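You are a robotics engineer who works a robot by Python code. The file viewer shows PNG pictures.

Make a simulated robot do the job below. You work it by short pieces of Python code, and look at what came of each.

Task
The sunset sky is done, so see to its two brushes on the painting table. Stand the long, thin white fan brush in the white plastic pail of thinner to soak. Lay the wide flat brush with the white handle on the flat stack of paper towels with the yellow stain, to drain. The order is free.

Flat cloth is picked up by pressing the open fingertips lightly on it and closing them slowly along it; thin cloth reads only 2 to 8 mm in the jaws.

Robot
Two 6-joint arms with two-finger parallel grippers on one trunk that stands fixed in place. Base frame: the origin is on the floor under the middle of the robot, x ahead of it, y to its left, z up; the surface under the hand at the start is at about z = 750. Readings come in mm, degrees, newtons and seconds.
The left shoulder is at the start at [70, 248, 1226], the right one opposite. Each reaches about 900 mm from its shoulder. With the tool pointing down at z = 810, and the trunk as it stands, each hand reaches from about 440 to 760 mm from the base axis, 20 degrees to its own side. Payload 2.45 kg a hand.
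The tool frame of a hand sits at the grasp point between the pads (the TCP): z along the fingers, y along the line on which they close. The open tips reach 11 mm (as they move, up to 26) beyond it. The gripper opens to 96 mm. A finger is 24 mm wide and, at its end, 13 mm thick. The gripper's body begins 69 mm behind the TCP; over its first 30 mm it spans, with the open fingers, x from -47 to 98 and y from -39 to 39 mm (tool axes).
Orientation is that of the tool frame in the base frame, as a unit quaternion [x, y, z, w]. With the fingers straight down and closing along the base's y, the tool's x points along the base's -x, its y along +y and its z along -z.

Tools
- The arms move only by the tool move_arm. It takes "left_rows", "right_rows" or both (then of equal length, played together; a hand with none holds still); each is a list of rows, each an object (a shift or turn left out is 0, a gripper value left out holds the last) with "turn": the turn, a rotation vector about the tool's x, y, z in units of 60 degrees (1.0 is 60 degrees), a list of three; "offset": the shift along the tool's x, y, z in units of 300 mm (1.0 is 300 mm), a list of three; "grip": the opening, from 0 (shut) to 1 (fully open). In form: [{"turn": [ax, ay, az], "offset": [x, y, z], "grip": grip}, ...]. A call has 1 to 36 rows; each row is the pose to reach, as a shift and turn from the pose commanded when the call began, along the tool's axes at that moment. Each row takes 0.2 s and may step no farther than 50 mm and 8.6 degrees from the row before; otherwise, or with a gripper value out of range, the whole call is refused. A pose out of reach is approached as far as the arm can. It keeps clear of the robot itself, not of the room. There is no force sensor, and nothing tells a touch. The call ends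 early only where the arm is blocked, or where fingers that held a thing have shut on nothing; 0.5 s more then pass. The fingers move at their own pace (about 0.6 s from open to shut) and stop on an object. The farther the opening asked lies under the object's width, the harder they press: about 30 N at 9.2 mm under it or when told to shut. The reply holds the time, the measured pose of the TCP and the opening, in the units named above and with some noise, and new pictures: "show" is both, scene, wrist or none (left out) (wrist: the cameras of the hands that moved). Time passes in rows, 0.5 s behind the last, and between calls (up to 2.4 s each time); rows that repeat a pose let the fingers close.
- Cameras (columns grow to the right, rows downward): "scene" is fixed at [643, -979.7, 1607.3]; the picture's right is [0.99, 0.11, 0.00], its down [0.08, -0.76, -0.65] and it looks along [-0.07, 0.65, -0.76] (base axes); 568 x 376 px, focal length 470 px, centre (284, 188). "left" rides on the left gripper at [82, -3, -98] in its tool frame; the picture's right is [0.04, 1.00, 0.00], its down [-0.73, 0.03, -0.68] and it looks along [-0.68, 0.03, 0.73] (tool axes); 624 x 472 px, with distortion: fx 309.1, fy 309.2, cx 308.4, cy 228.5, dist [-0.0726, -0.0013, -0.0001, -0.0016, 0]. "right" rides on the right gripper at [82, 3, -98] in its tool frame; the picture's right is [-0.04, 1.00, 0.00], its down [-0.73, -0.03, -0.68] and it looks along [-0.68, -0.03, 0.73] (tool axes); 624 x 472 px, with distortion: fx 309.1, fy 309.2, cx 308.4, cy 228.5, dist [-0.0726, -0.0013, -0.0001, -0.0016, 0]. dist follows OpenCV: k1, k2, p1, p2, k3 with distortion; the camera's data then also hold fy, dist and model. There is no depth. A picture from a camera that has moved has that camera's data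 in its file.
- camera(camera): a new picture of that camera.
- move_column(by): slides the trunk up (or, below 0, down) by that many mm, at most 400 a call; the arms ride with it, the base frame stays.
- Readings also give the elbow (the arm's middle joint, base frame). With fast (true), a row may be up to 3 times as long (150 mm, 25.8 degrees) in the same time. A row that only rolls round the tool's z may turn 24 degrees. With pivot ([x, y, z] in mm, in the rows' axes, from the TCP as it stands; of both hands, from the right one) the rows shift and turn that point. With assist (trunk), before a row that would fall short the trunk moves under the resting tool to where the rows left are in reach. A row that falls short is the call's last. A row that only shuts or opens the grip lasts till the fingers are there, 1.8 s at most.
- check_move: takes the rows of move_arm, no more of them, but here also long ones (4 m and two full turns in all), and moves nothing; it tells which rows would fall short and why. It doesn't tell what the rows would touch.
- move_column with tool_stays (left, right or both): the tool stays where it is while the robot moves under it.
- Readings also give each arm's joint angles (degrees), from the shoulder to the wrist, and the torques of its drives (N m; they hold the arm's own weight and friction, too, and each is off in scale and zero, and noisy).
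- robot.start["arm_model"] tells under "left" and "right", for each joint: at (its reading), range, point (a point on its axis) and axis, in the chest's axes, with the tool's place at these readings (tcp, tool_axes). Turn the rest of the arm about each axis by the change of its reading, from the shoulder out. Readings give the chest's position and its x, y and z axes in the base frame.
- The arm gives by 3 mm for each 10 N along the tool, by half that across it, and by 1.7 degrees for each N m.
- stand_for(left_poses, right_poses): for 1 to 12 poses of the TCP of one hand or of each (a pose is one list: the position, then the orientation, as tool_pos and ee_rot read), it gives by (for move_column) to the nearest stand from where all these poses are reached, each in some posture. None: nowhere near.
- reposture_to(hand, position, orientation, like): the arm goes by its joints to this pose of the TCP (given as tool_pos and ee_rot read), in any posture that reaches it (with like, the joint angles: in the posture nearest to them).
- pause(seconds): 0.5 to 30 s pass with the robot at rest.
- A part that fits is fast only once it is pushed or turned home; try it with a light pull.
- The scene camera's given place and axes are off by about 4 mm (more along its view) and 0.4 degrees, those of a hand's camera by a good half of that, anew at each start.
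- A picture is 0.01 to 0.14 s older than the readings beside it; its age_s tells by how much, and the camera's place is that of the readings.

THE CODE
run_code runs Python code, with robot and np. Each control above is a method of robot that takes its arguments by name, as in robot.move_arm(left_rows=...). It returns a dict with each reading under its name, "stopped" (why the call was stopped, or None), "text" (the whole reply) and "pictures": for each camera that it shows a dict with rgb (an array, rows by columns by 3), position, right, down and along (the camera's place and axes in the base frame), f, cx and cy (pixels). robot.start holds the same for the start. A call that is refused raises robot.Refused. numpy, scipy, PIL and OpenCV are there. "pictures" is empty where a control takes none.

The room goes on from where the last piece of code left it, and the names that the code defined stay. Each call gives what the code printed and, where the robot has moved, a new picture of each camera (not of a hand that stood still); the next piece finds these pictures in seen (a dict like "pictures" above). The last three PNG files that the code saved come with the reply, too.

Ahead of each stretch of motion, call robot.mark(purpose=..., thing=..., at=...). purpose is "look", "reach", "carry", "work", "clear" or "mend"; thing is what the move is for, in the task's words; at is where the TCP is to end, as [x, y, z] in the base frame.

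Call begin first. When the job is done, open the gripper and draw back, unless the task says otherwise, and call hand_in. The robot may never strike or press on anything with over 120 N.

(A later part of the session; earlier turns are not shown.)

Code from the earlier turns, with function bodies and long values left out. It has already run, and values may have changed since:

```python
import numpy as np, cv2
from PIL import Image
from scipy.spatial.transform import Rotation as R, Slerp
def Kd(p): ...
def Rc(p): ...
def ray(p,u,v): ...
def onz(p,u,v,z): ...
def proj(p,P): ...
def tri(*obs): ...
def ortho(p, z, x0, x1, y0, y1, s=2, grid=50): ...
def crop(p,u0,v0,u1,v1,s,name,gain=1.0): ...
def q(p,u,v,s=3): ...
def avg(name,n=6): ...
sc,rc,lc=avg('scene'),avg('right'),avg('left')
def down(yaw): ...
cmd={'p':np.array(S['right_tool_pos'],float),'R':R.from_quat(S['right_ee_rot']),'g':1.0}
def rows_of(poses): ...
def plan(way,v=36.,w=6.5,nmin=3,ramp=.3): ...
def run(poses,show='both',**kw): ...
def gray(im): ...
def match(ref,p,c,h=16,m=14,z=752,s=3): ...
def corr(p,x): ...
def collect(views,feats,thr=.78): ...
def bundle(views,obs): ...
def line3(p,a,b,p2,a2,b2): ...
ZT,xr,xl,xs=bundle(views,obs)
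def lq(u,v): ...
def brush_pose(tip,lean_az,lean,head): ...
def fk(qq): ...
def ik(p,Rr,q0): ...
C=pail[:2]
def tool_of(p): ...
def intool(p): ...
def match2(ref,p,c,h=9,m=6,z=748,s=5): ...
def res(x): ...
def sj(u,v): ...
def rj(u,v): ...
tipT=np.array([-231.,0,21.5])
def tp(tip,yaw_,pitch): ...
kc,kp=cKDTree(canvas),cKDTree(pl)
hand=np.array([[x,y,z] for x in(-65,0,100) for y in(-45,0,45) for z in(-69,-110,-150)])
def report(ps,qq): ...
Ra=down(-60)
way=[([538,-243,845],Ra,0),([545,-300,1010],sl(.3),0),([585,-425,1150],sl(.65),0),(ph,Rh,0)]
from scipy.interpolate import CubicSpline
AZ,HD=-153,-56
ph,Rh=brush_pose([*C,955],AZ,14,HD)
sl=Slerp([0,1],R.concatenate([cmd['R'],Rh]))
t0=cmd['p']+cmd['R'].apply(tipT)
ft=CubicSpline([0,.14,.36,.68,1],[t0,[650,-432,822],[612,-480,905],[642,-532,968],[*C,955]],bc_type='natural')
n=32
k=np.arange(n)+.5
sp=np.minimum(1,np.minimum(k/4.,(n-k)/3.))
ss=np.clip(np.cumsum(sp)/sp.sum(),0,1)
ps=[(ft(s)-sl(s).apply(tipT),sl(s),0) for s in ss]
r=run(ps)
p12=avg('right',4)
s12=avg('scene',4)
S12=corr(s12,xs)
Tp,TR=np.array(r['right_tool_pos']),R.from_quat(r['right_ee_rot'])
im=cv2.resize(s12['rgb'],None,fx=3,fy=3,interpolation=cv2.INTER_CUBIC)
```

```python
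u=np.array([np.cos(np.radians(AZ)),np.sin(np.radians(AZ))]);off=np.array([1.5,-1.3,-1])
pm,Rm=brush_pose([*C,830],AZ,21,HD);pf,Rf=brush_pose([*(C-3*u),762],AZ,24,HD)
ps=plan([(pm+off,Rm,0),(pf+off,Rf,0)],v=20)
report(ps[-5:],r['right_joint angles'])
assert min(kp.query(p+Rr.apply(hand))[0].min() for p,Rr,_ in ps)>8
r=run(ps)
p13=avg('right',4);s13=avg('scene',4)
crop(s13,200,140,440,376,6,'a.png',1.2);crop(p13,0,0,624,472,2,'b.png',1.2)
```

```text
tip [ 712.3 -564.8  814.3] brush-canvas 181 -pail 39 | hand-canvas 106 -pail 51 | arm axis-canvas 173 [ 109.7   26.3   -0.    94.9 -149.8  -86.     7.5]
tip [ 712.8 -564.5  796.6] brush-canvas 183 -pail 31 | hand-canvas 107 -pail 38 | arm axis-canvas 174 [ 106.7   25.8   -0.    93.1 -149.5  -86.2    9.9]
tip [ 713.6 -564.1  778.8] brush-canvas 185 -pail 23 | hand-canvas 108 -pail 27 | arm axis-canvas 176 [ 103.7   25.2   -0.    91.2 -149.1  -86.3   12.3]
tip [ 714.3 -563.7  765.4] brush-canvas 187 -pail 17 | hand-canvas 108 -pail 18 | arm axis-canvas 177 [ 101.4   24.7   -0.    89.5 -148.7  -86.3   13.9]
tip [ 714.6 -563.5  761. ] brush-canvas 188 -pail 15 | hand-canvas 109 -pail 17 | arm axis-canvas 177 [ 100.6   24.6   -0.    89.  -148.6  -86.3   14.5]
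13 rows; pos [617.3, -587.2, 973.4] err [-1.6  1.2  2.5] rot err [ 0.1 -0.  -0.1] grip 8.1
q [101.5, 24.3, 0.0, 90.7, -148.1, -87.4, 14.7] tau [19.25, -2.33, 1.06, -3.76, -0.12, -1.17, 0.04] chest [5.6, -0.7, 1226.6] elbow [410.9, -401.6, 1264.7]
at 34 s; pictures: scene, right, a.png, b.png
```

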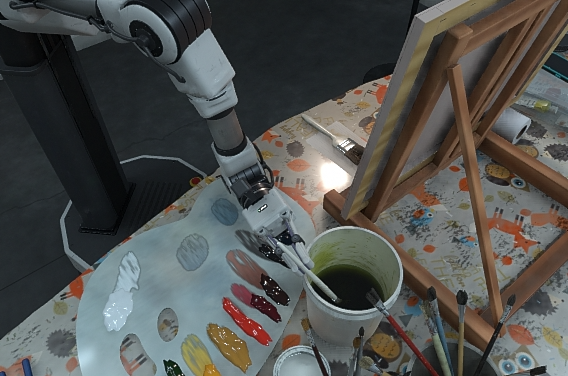

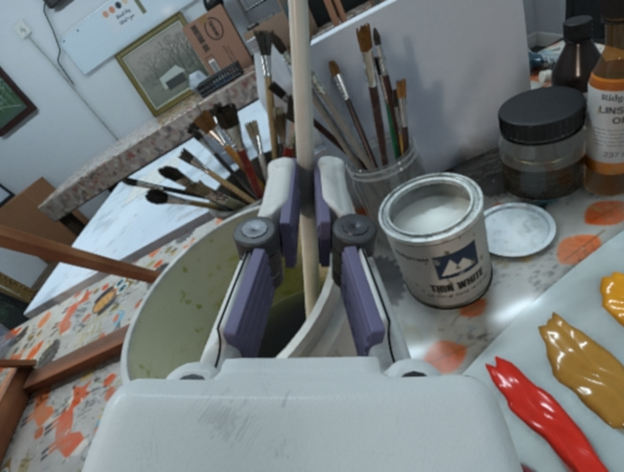

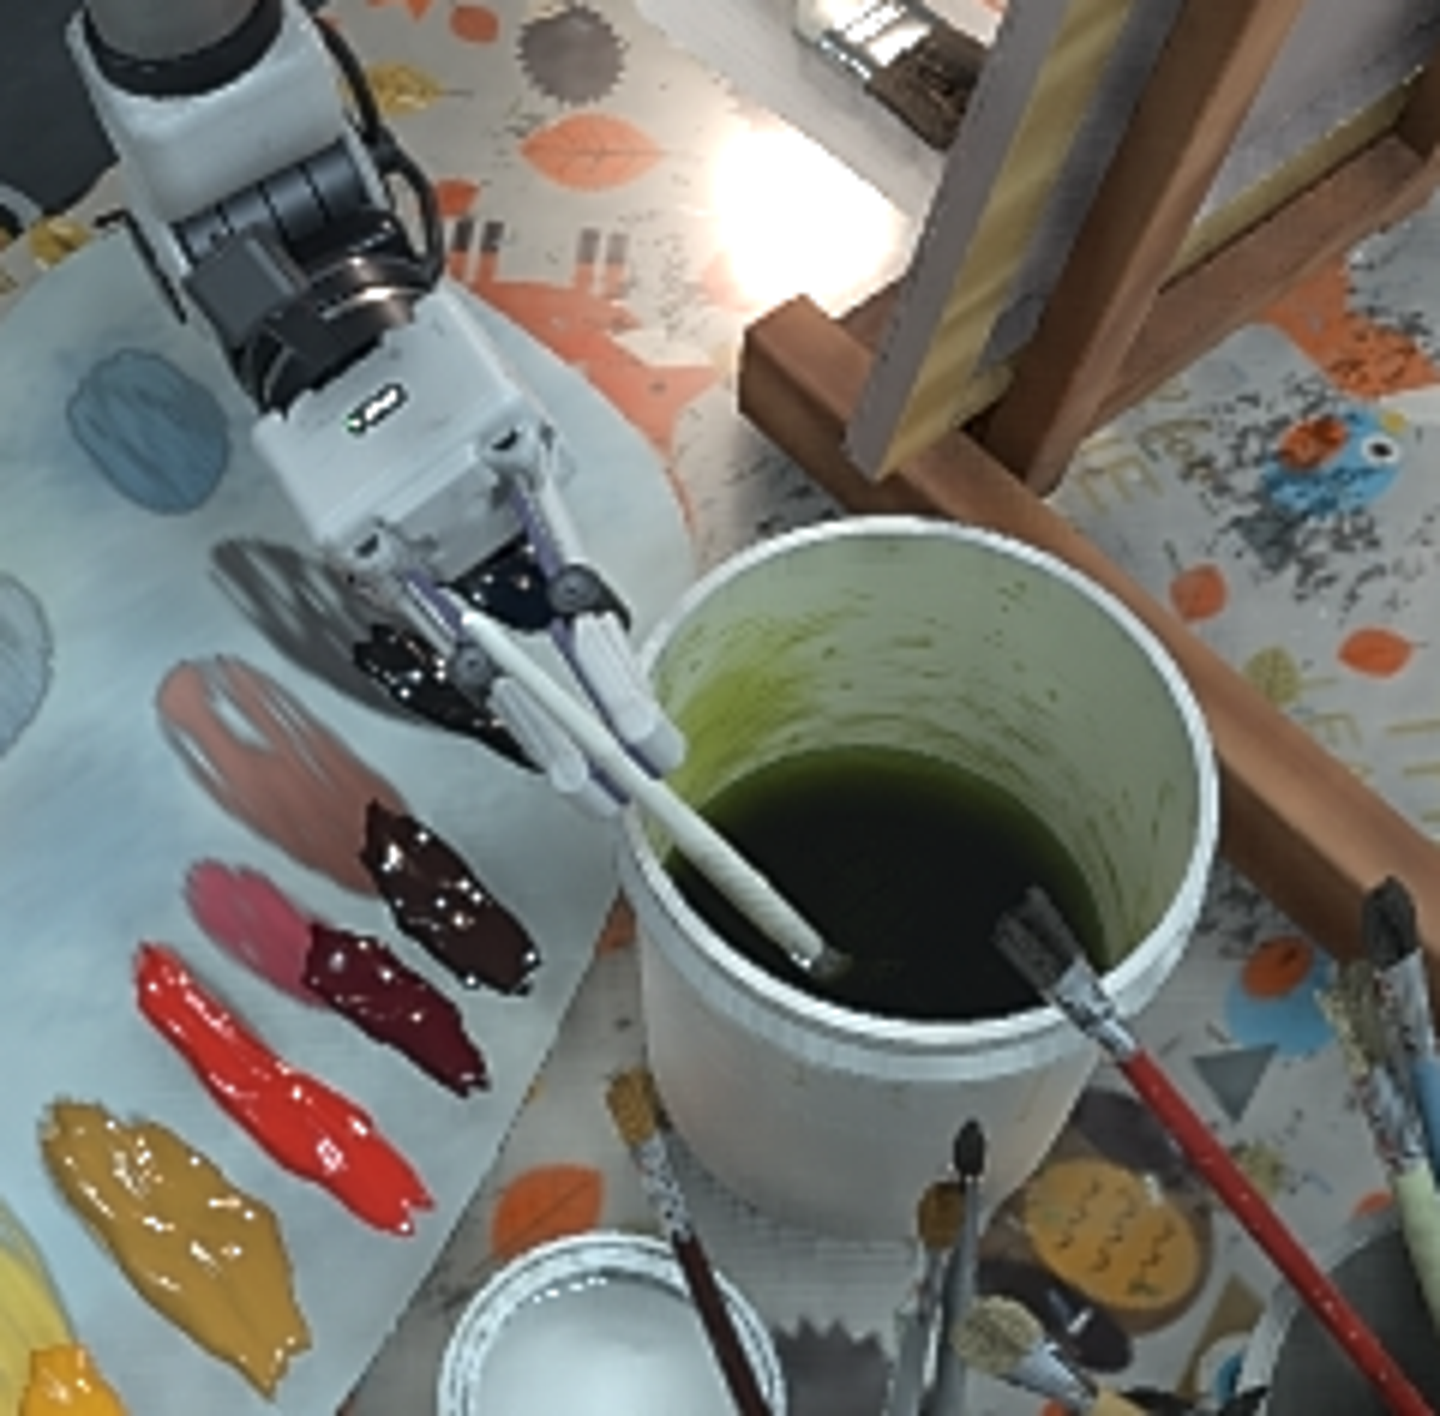

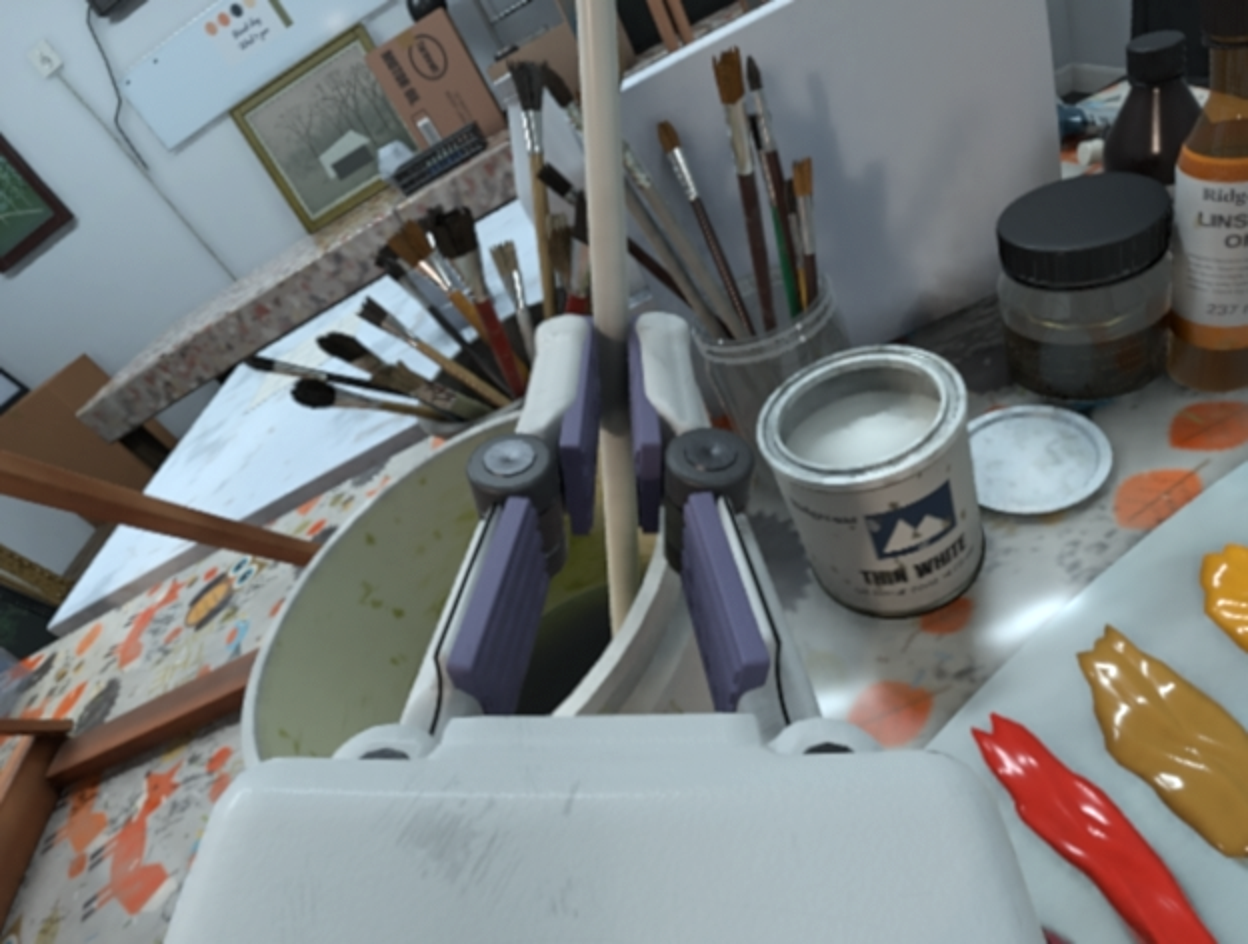

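```python
robot.mark(purpose='clear',thing='long, thin white fan brush',at=[float(a) for a in cmd['p']])
r=run([(cmd['p'],cmd['R'],.55)])
p14=avg('right',4);s14=avg('scene',4)
crop(s14,200,140,440,376,6,'a.png',1.2);crop(p14,0,0,624,472,2,'b.png',1.2)
```

```text
1 rows; pos [617.5, -587.1, 973.4] err [-1.4  1.3  2.5] rot err [ 0.2  0.1 -0.2] grip 52.3
q [101.6, 24.3, 0.0, 90.7, -148.1, -87.2, 14.7] tau [19.66, -2.23, 0.79, -3.66, -0.23, -1.19, 0.07] chest [5.6, -0.7, 1226.6] elbow [410.9, -401.6, 1264.7]
at 35 s; pictures: scene, right, a.png, b.png
```

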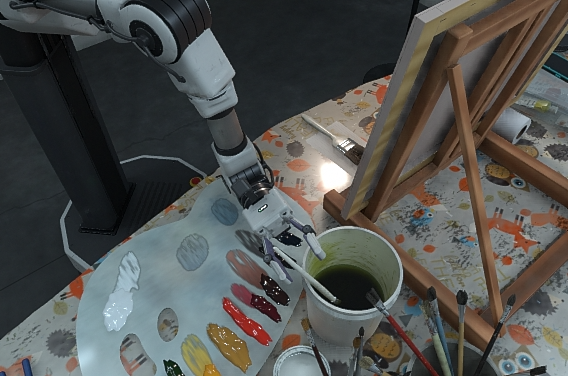

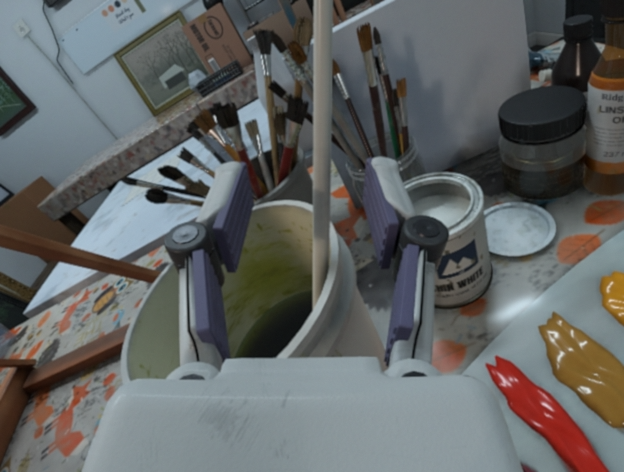

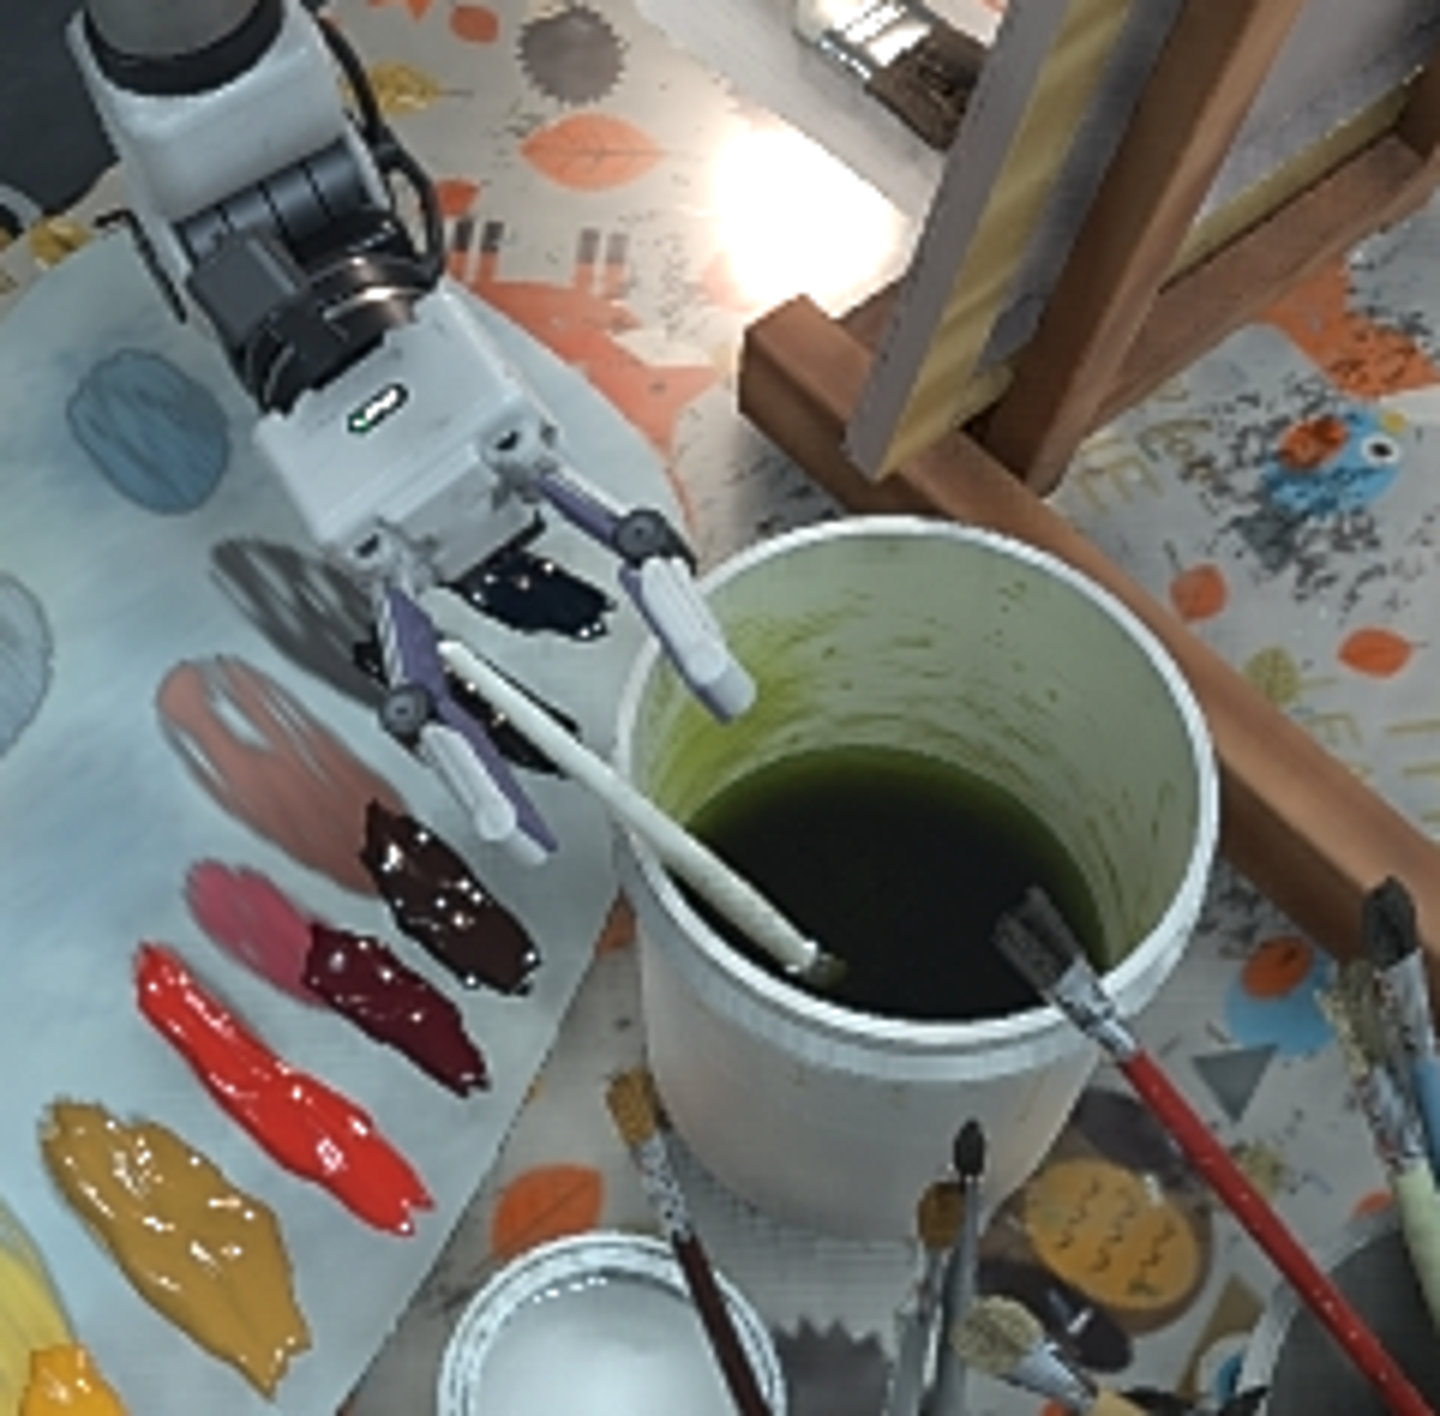

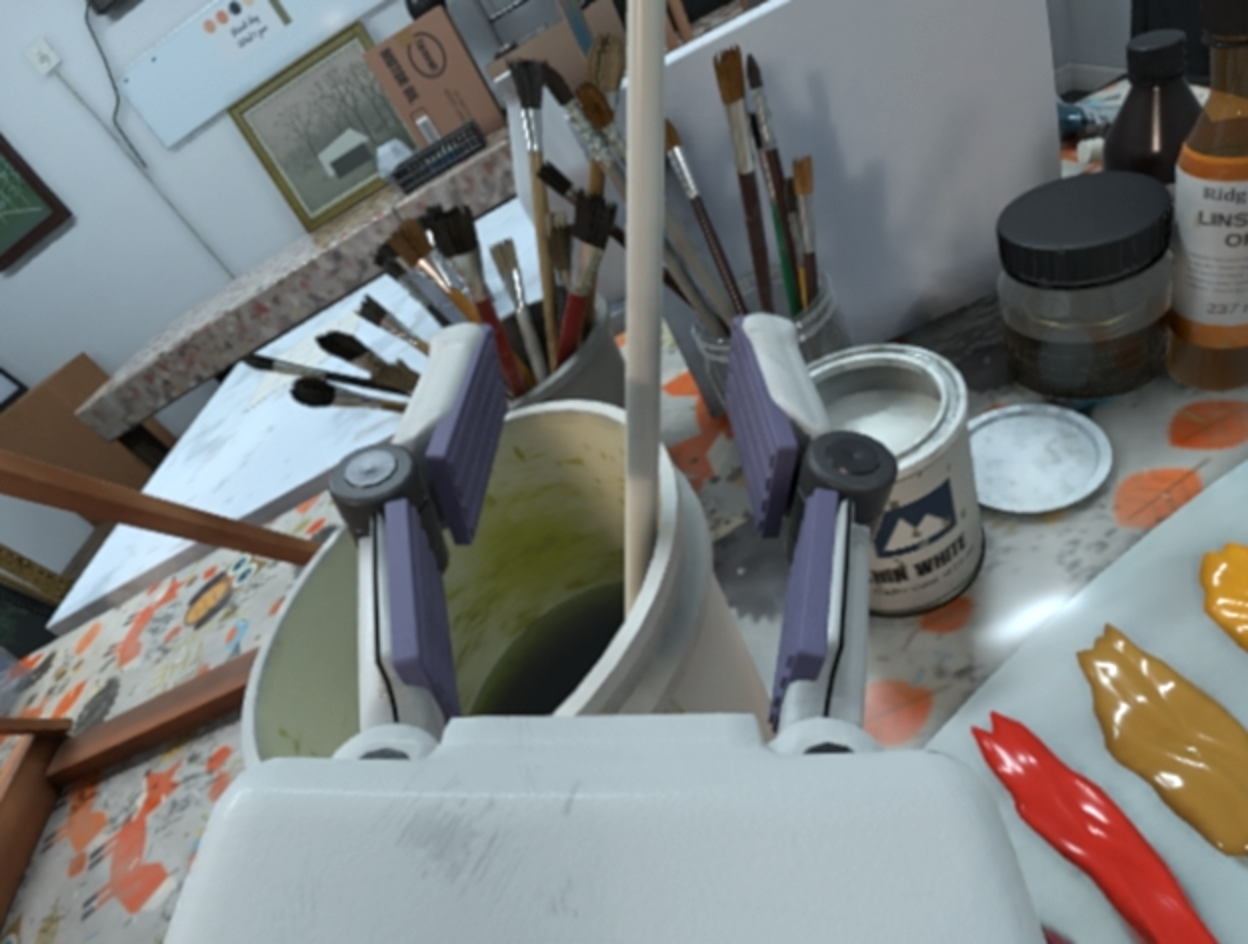

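```python
zt=cmd['R'].apply([0,0,1]);p0=cmd['p'].copy()
end=p0-zt*125+[-30,-15,105]
ps=plan([(p0-zt*50+[-3,-2,20],cmd['R'],.7),(end,cmd['R'],1.0)],v=30)
print(robot.check_move(right_rows=rows_of(ps))['text'])
robot.mark(purpose='clear',thing='long, thin white fan brush',at=[float(a) for a in end])
r=run(ps)
p15=avg('right',4);s15=avg('scene',4);l15=avg('left',4)
crop(s15,0,0,568,376,3,'a.png',1.1);crop(l15,0,0,200,180,6,'b.png',1.5)
Image.fromarray(np.clip(np.abs(s15['rgb'].astype(int)-sc['rgb'])*3,0,255).astype('uint8')).resize((1136,752)).save('c.png')
```

```text
every row is in reach
8 rows; pos [517.7, -498.5, 1071.6] err [-1.4  1.4  2.5] rot err [0.1 0.3 0. ] grip 93.8
q [119.2, 20.7, 0.0, 125.4, -142.0, -105.2, 20.7] tau [16.35, -3.92, 1.01, -1.28, 0.02, -1.27, 0.1] chest [5.3, -0.4, 1226.6] elbow [394.0, -380.8, 1373.1]
at 37 s; pictures: scene, right, a.png, b.png, c.png
```

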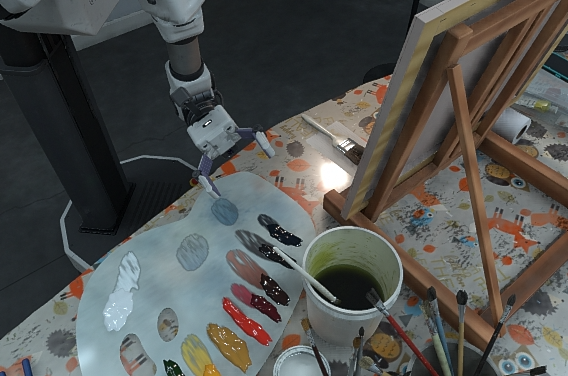

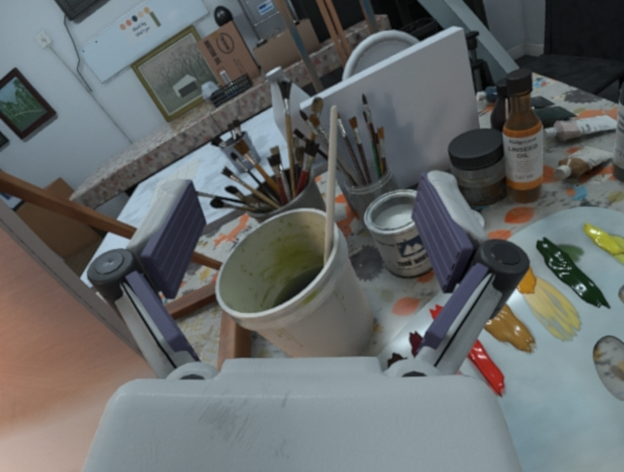

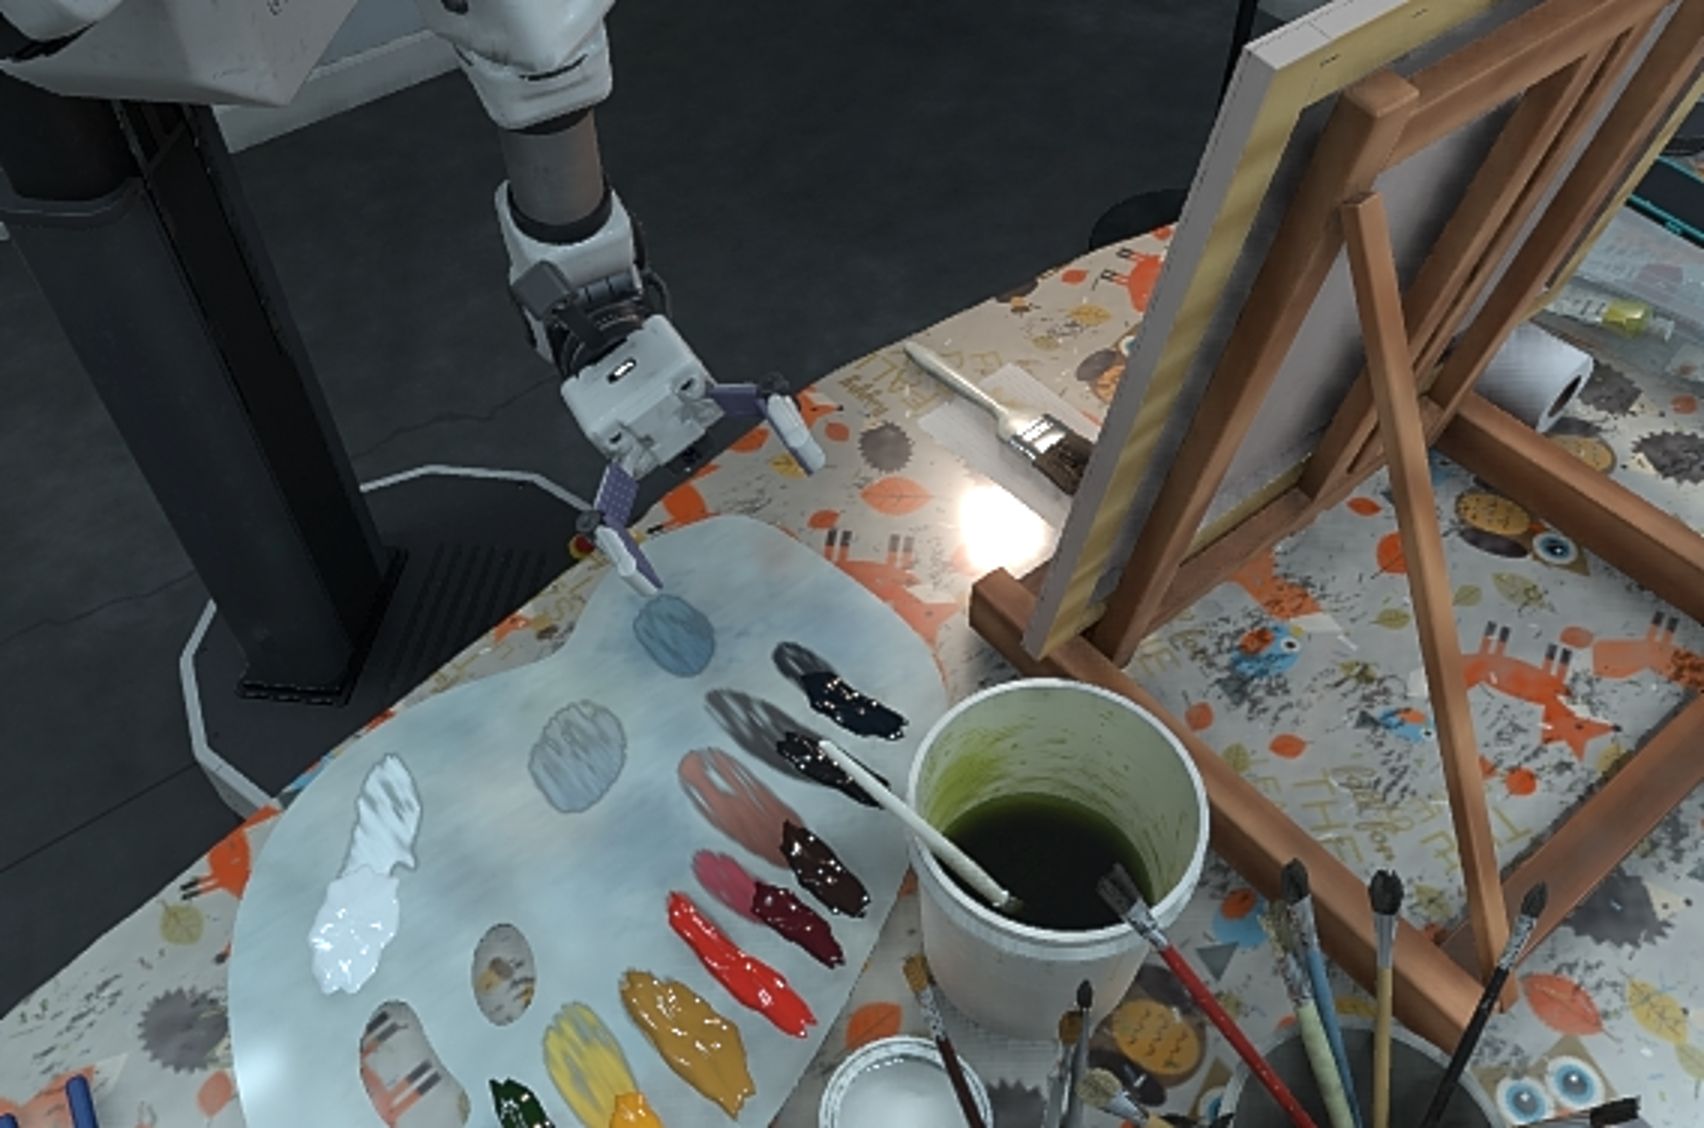

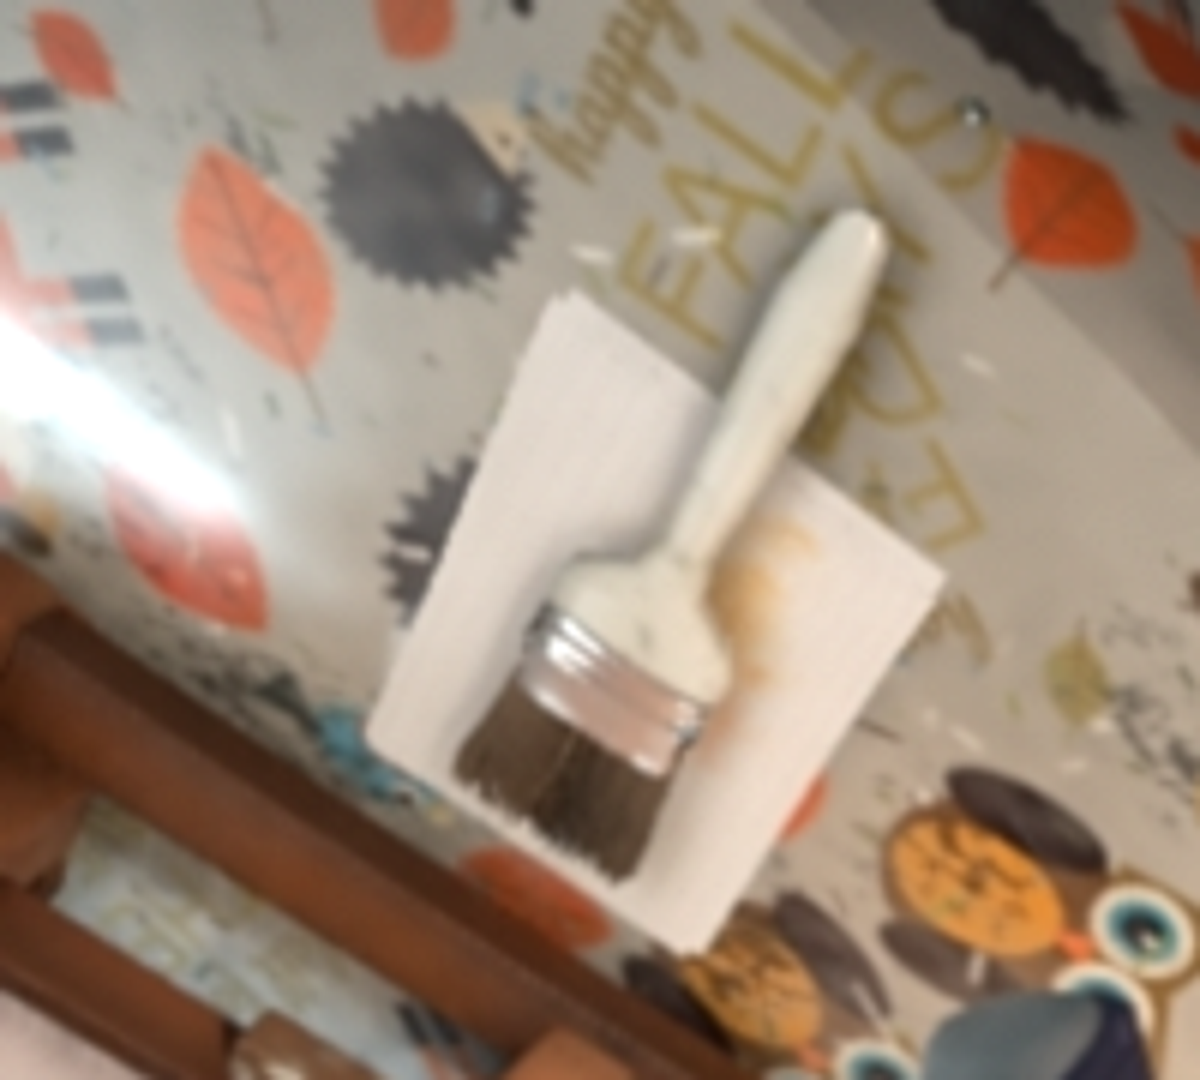

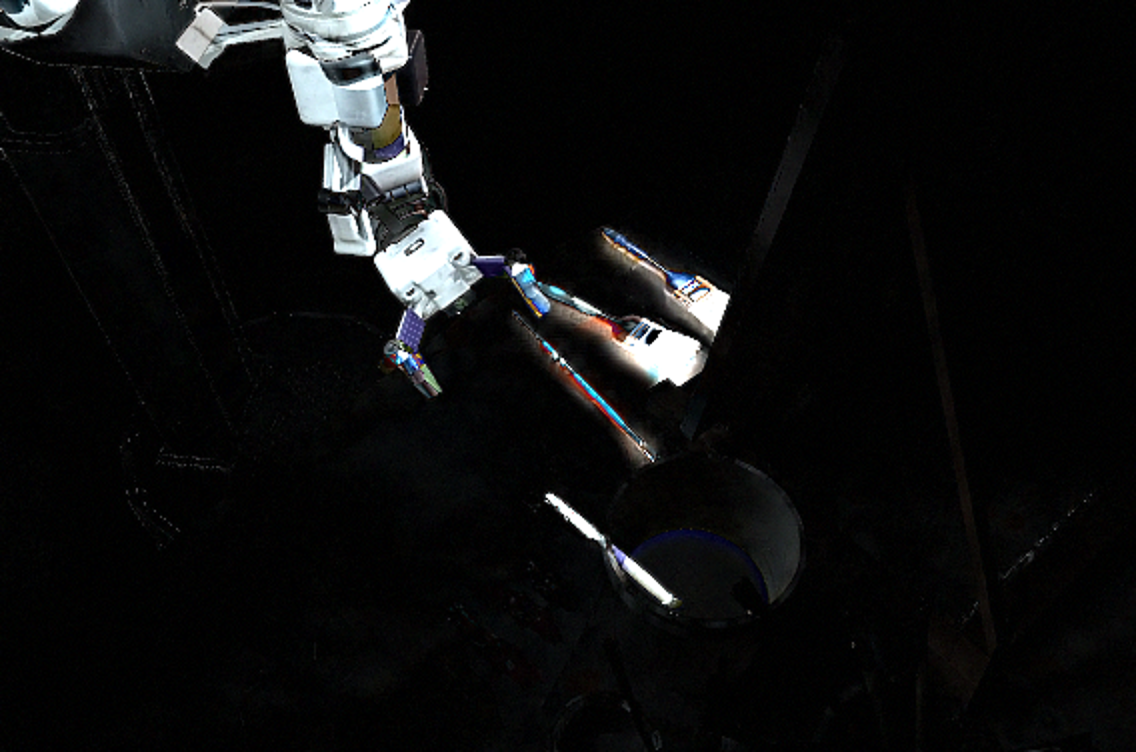

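Request:
hand_in()

```text
Handed in.
```

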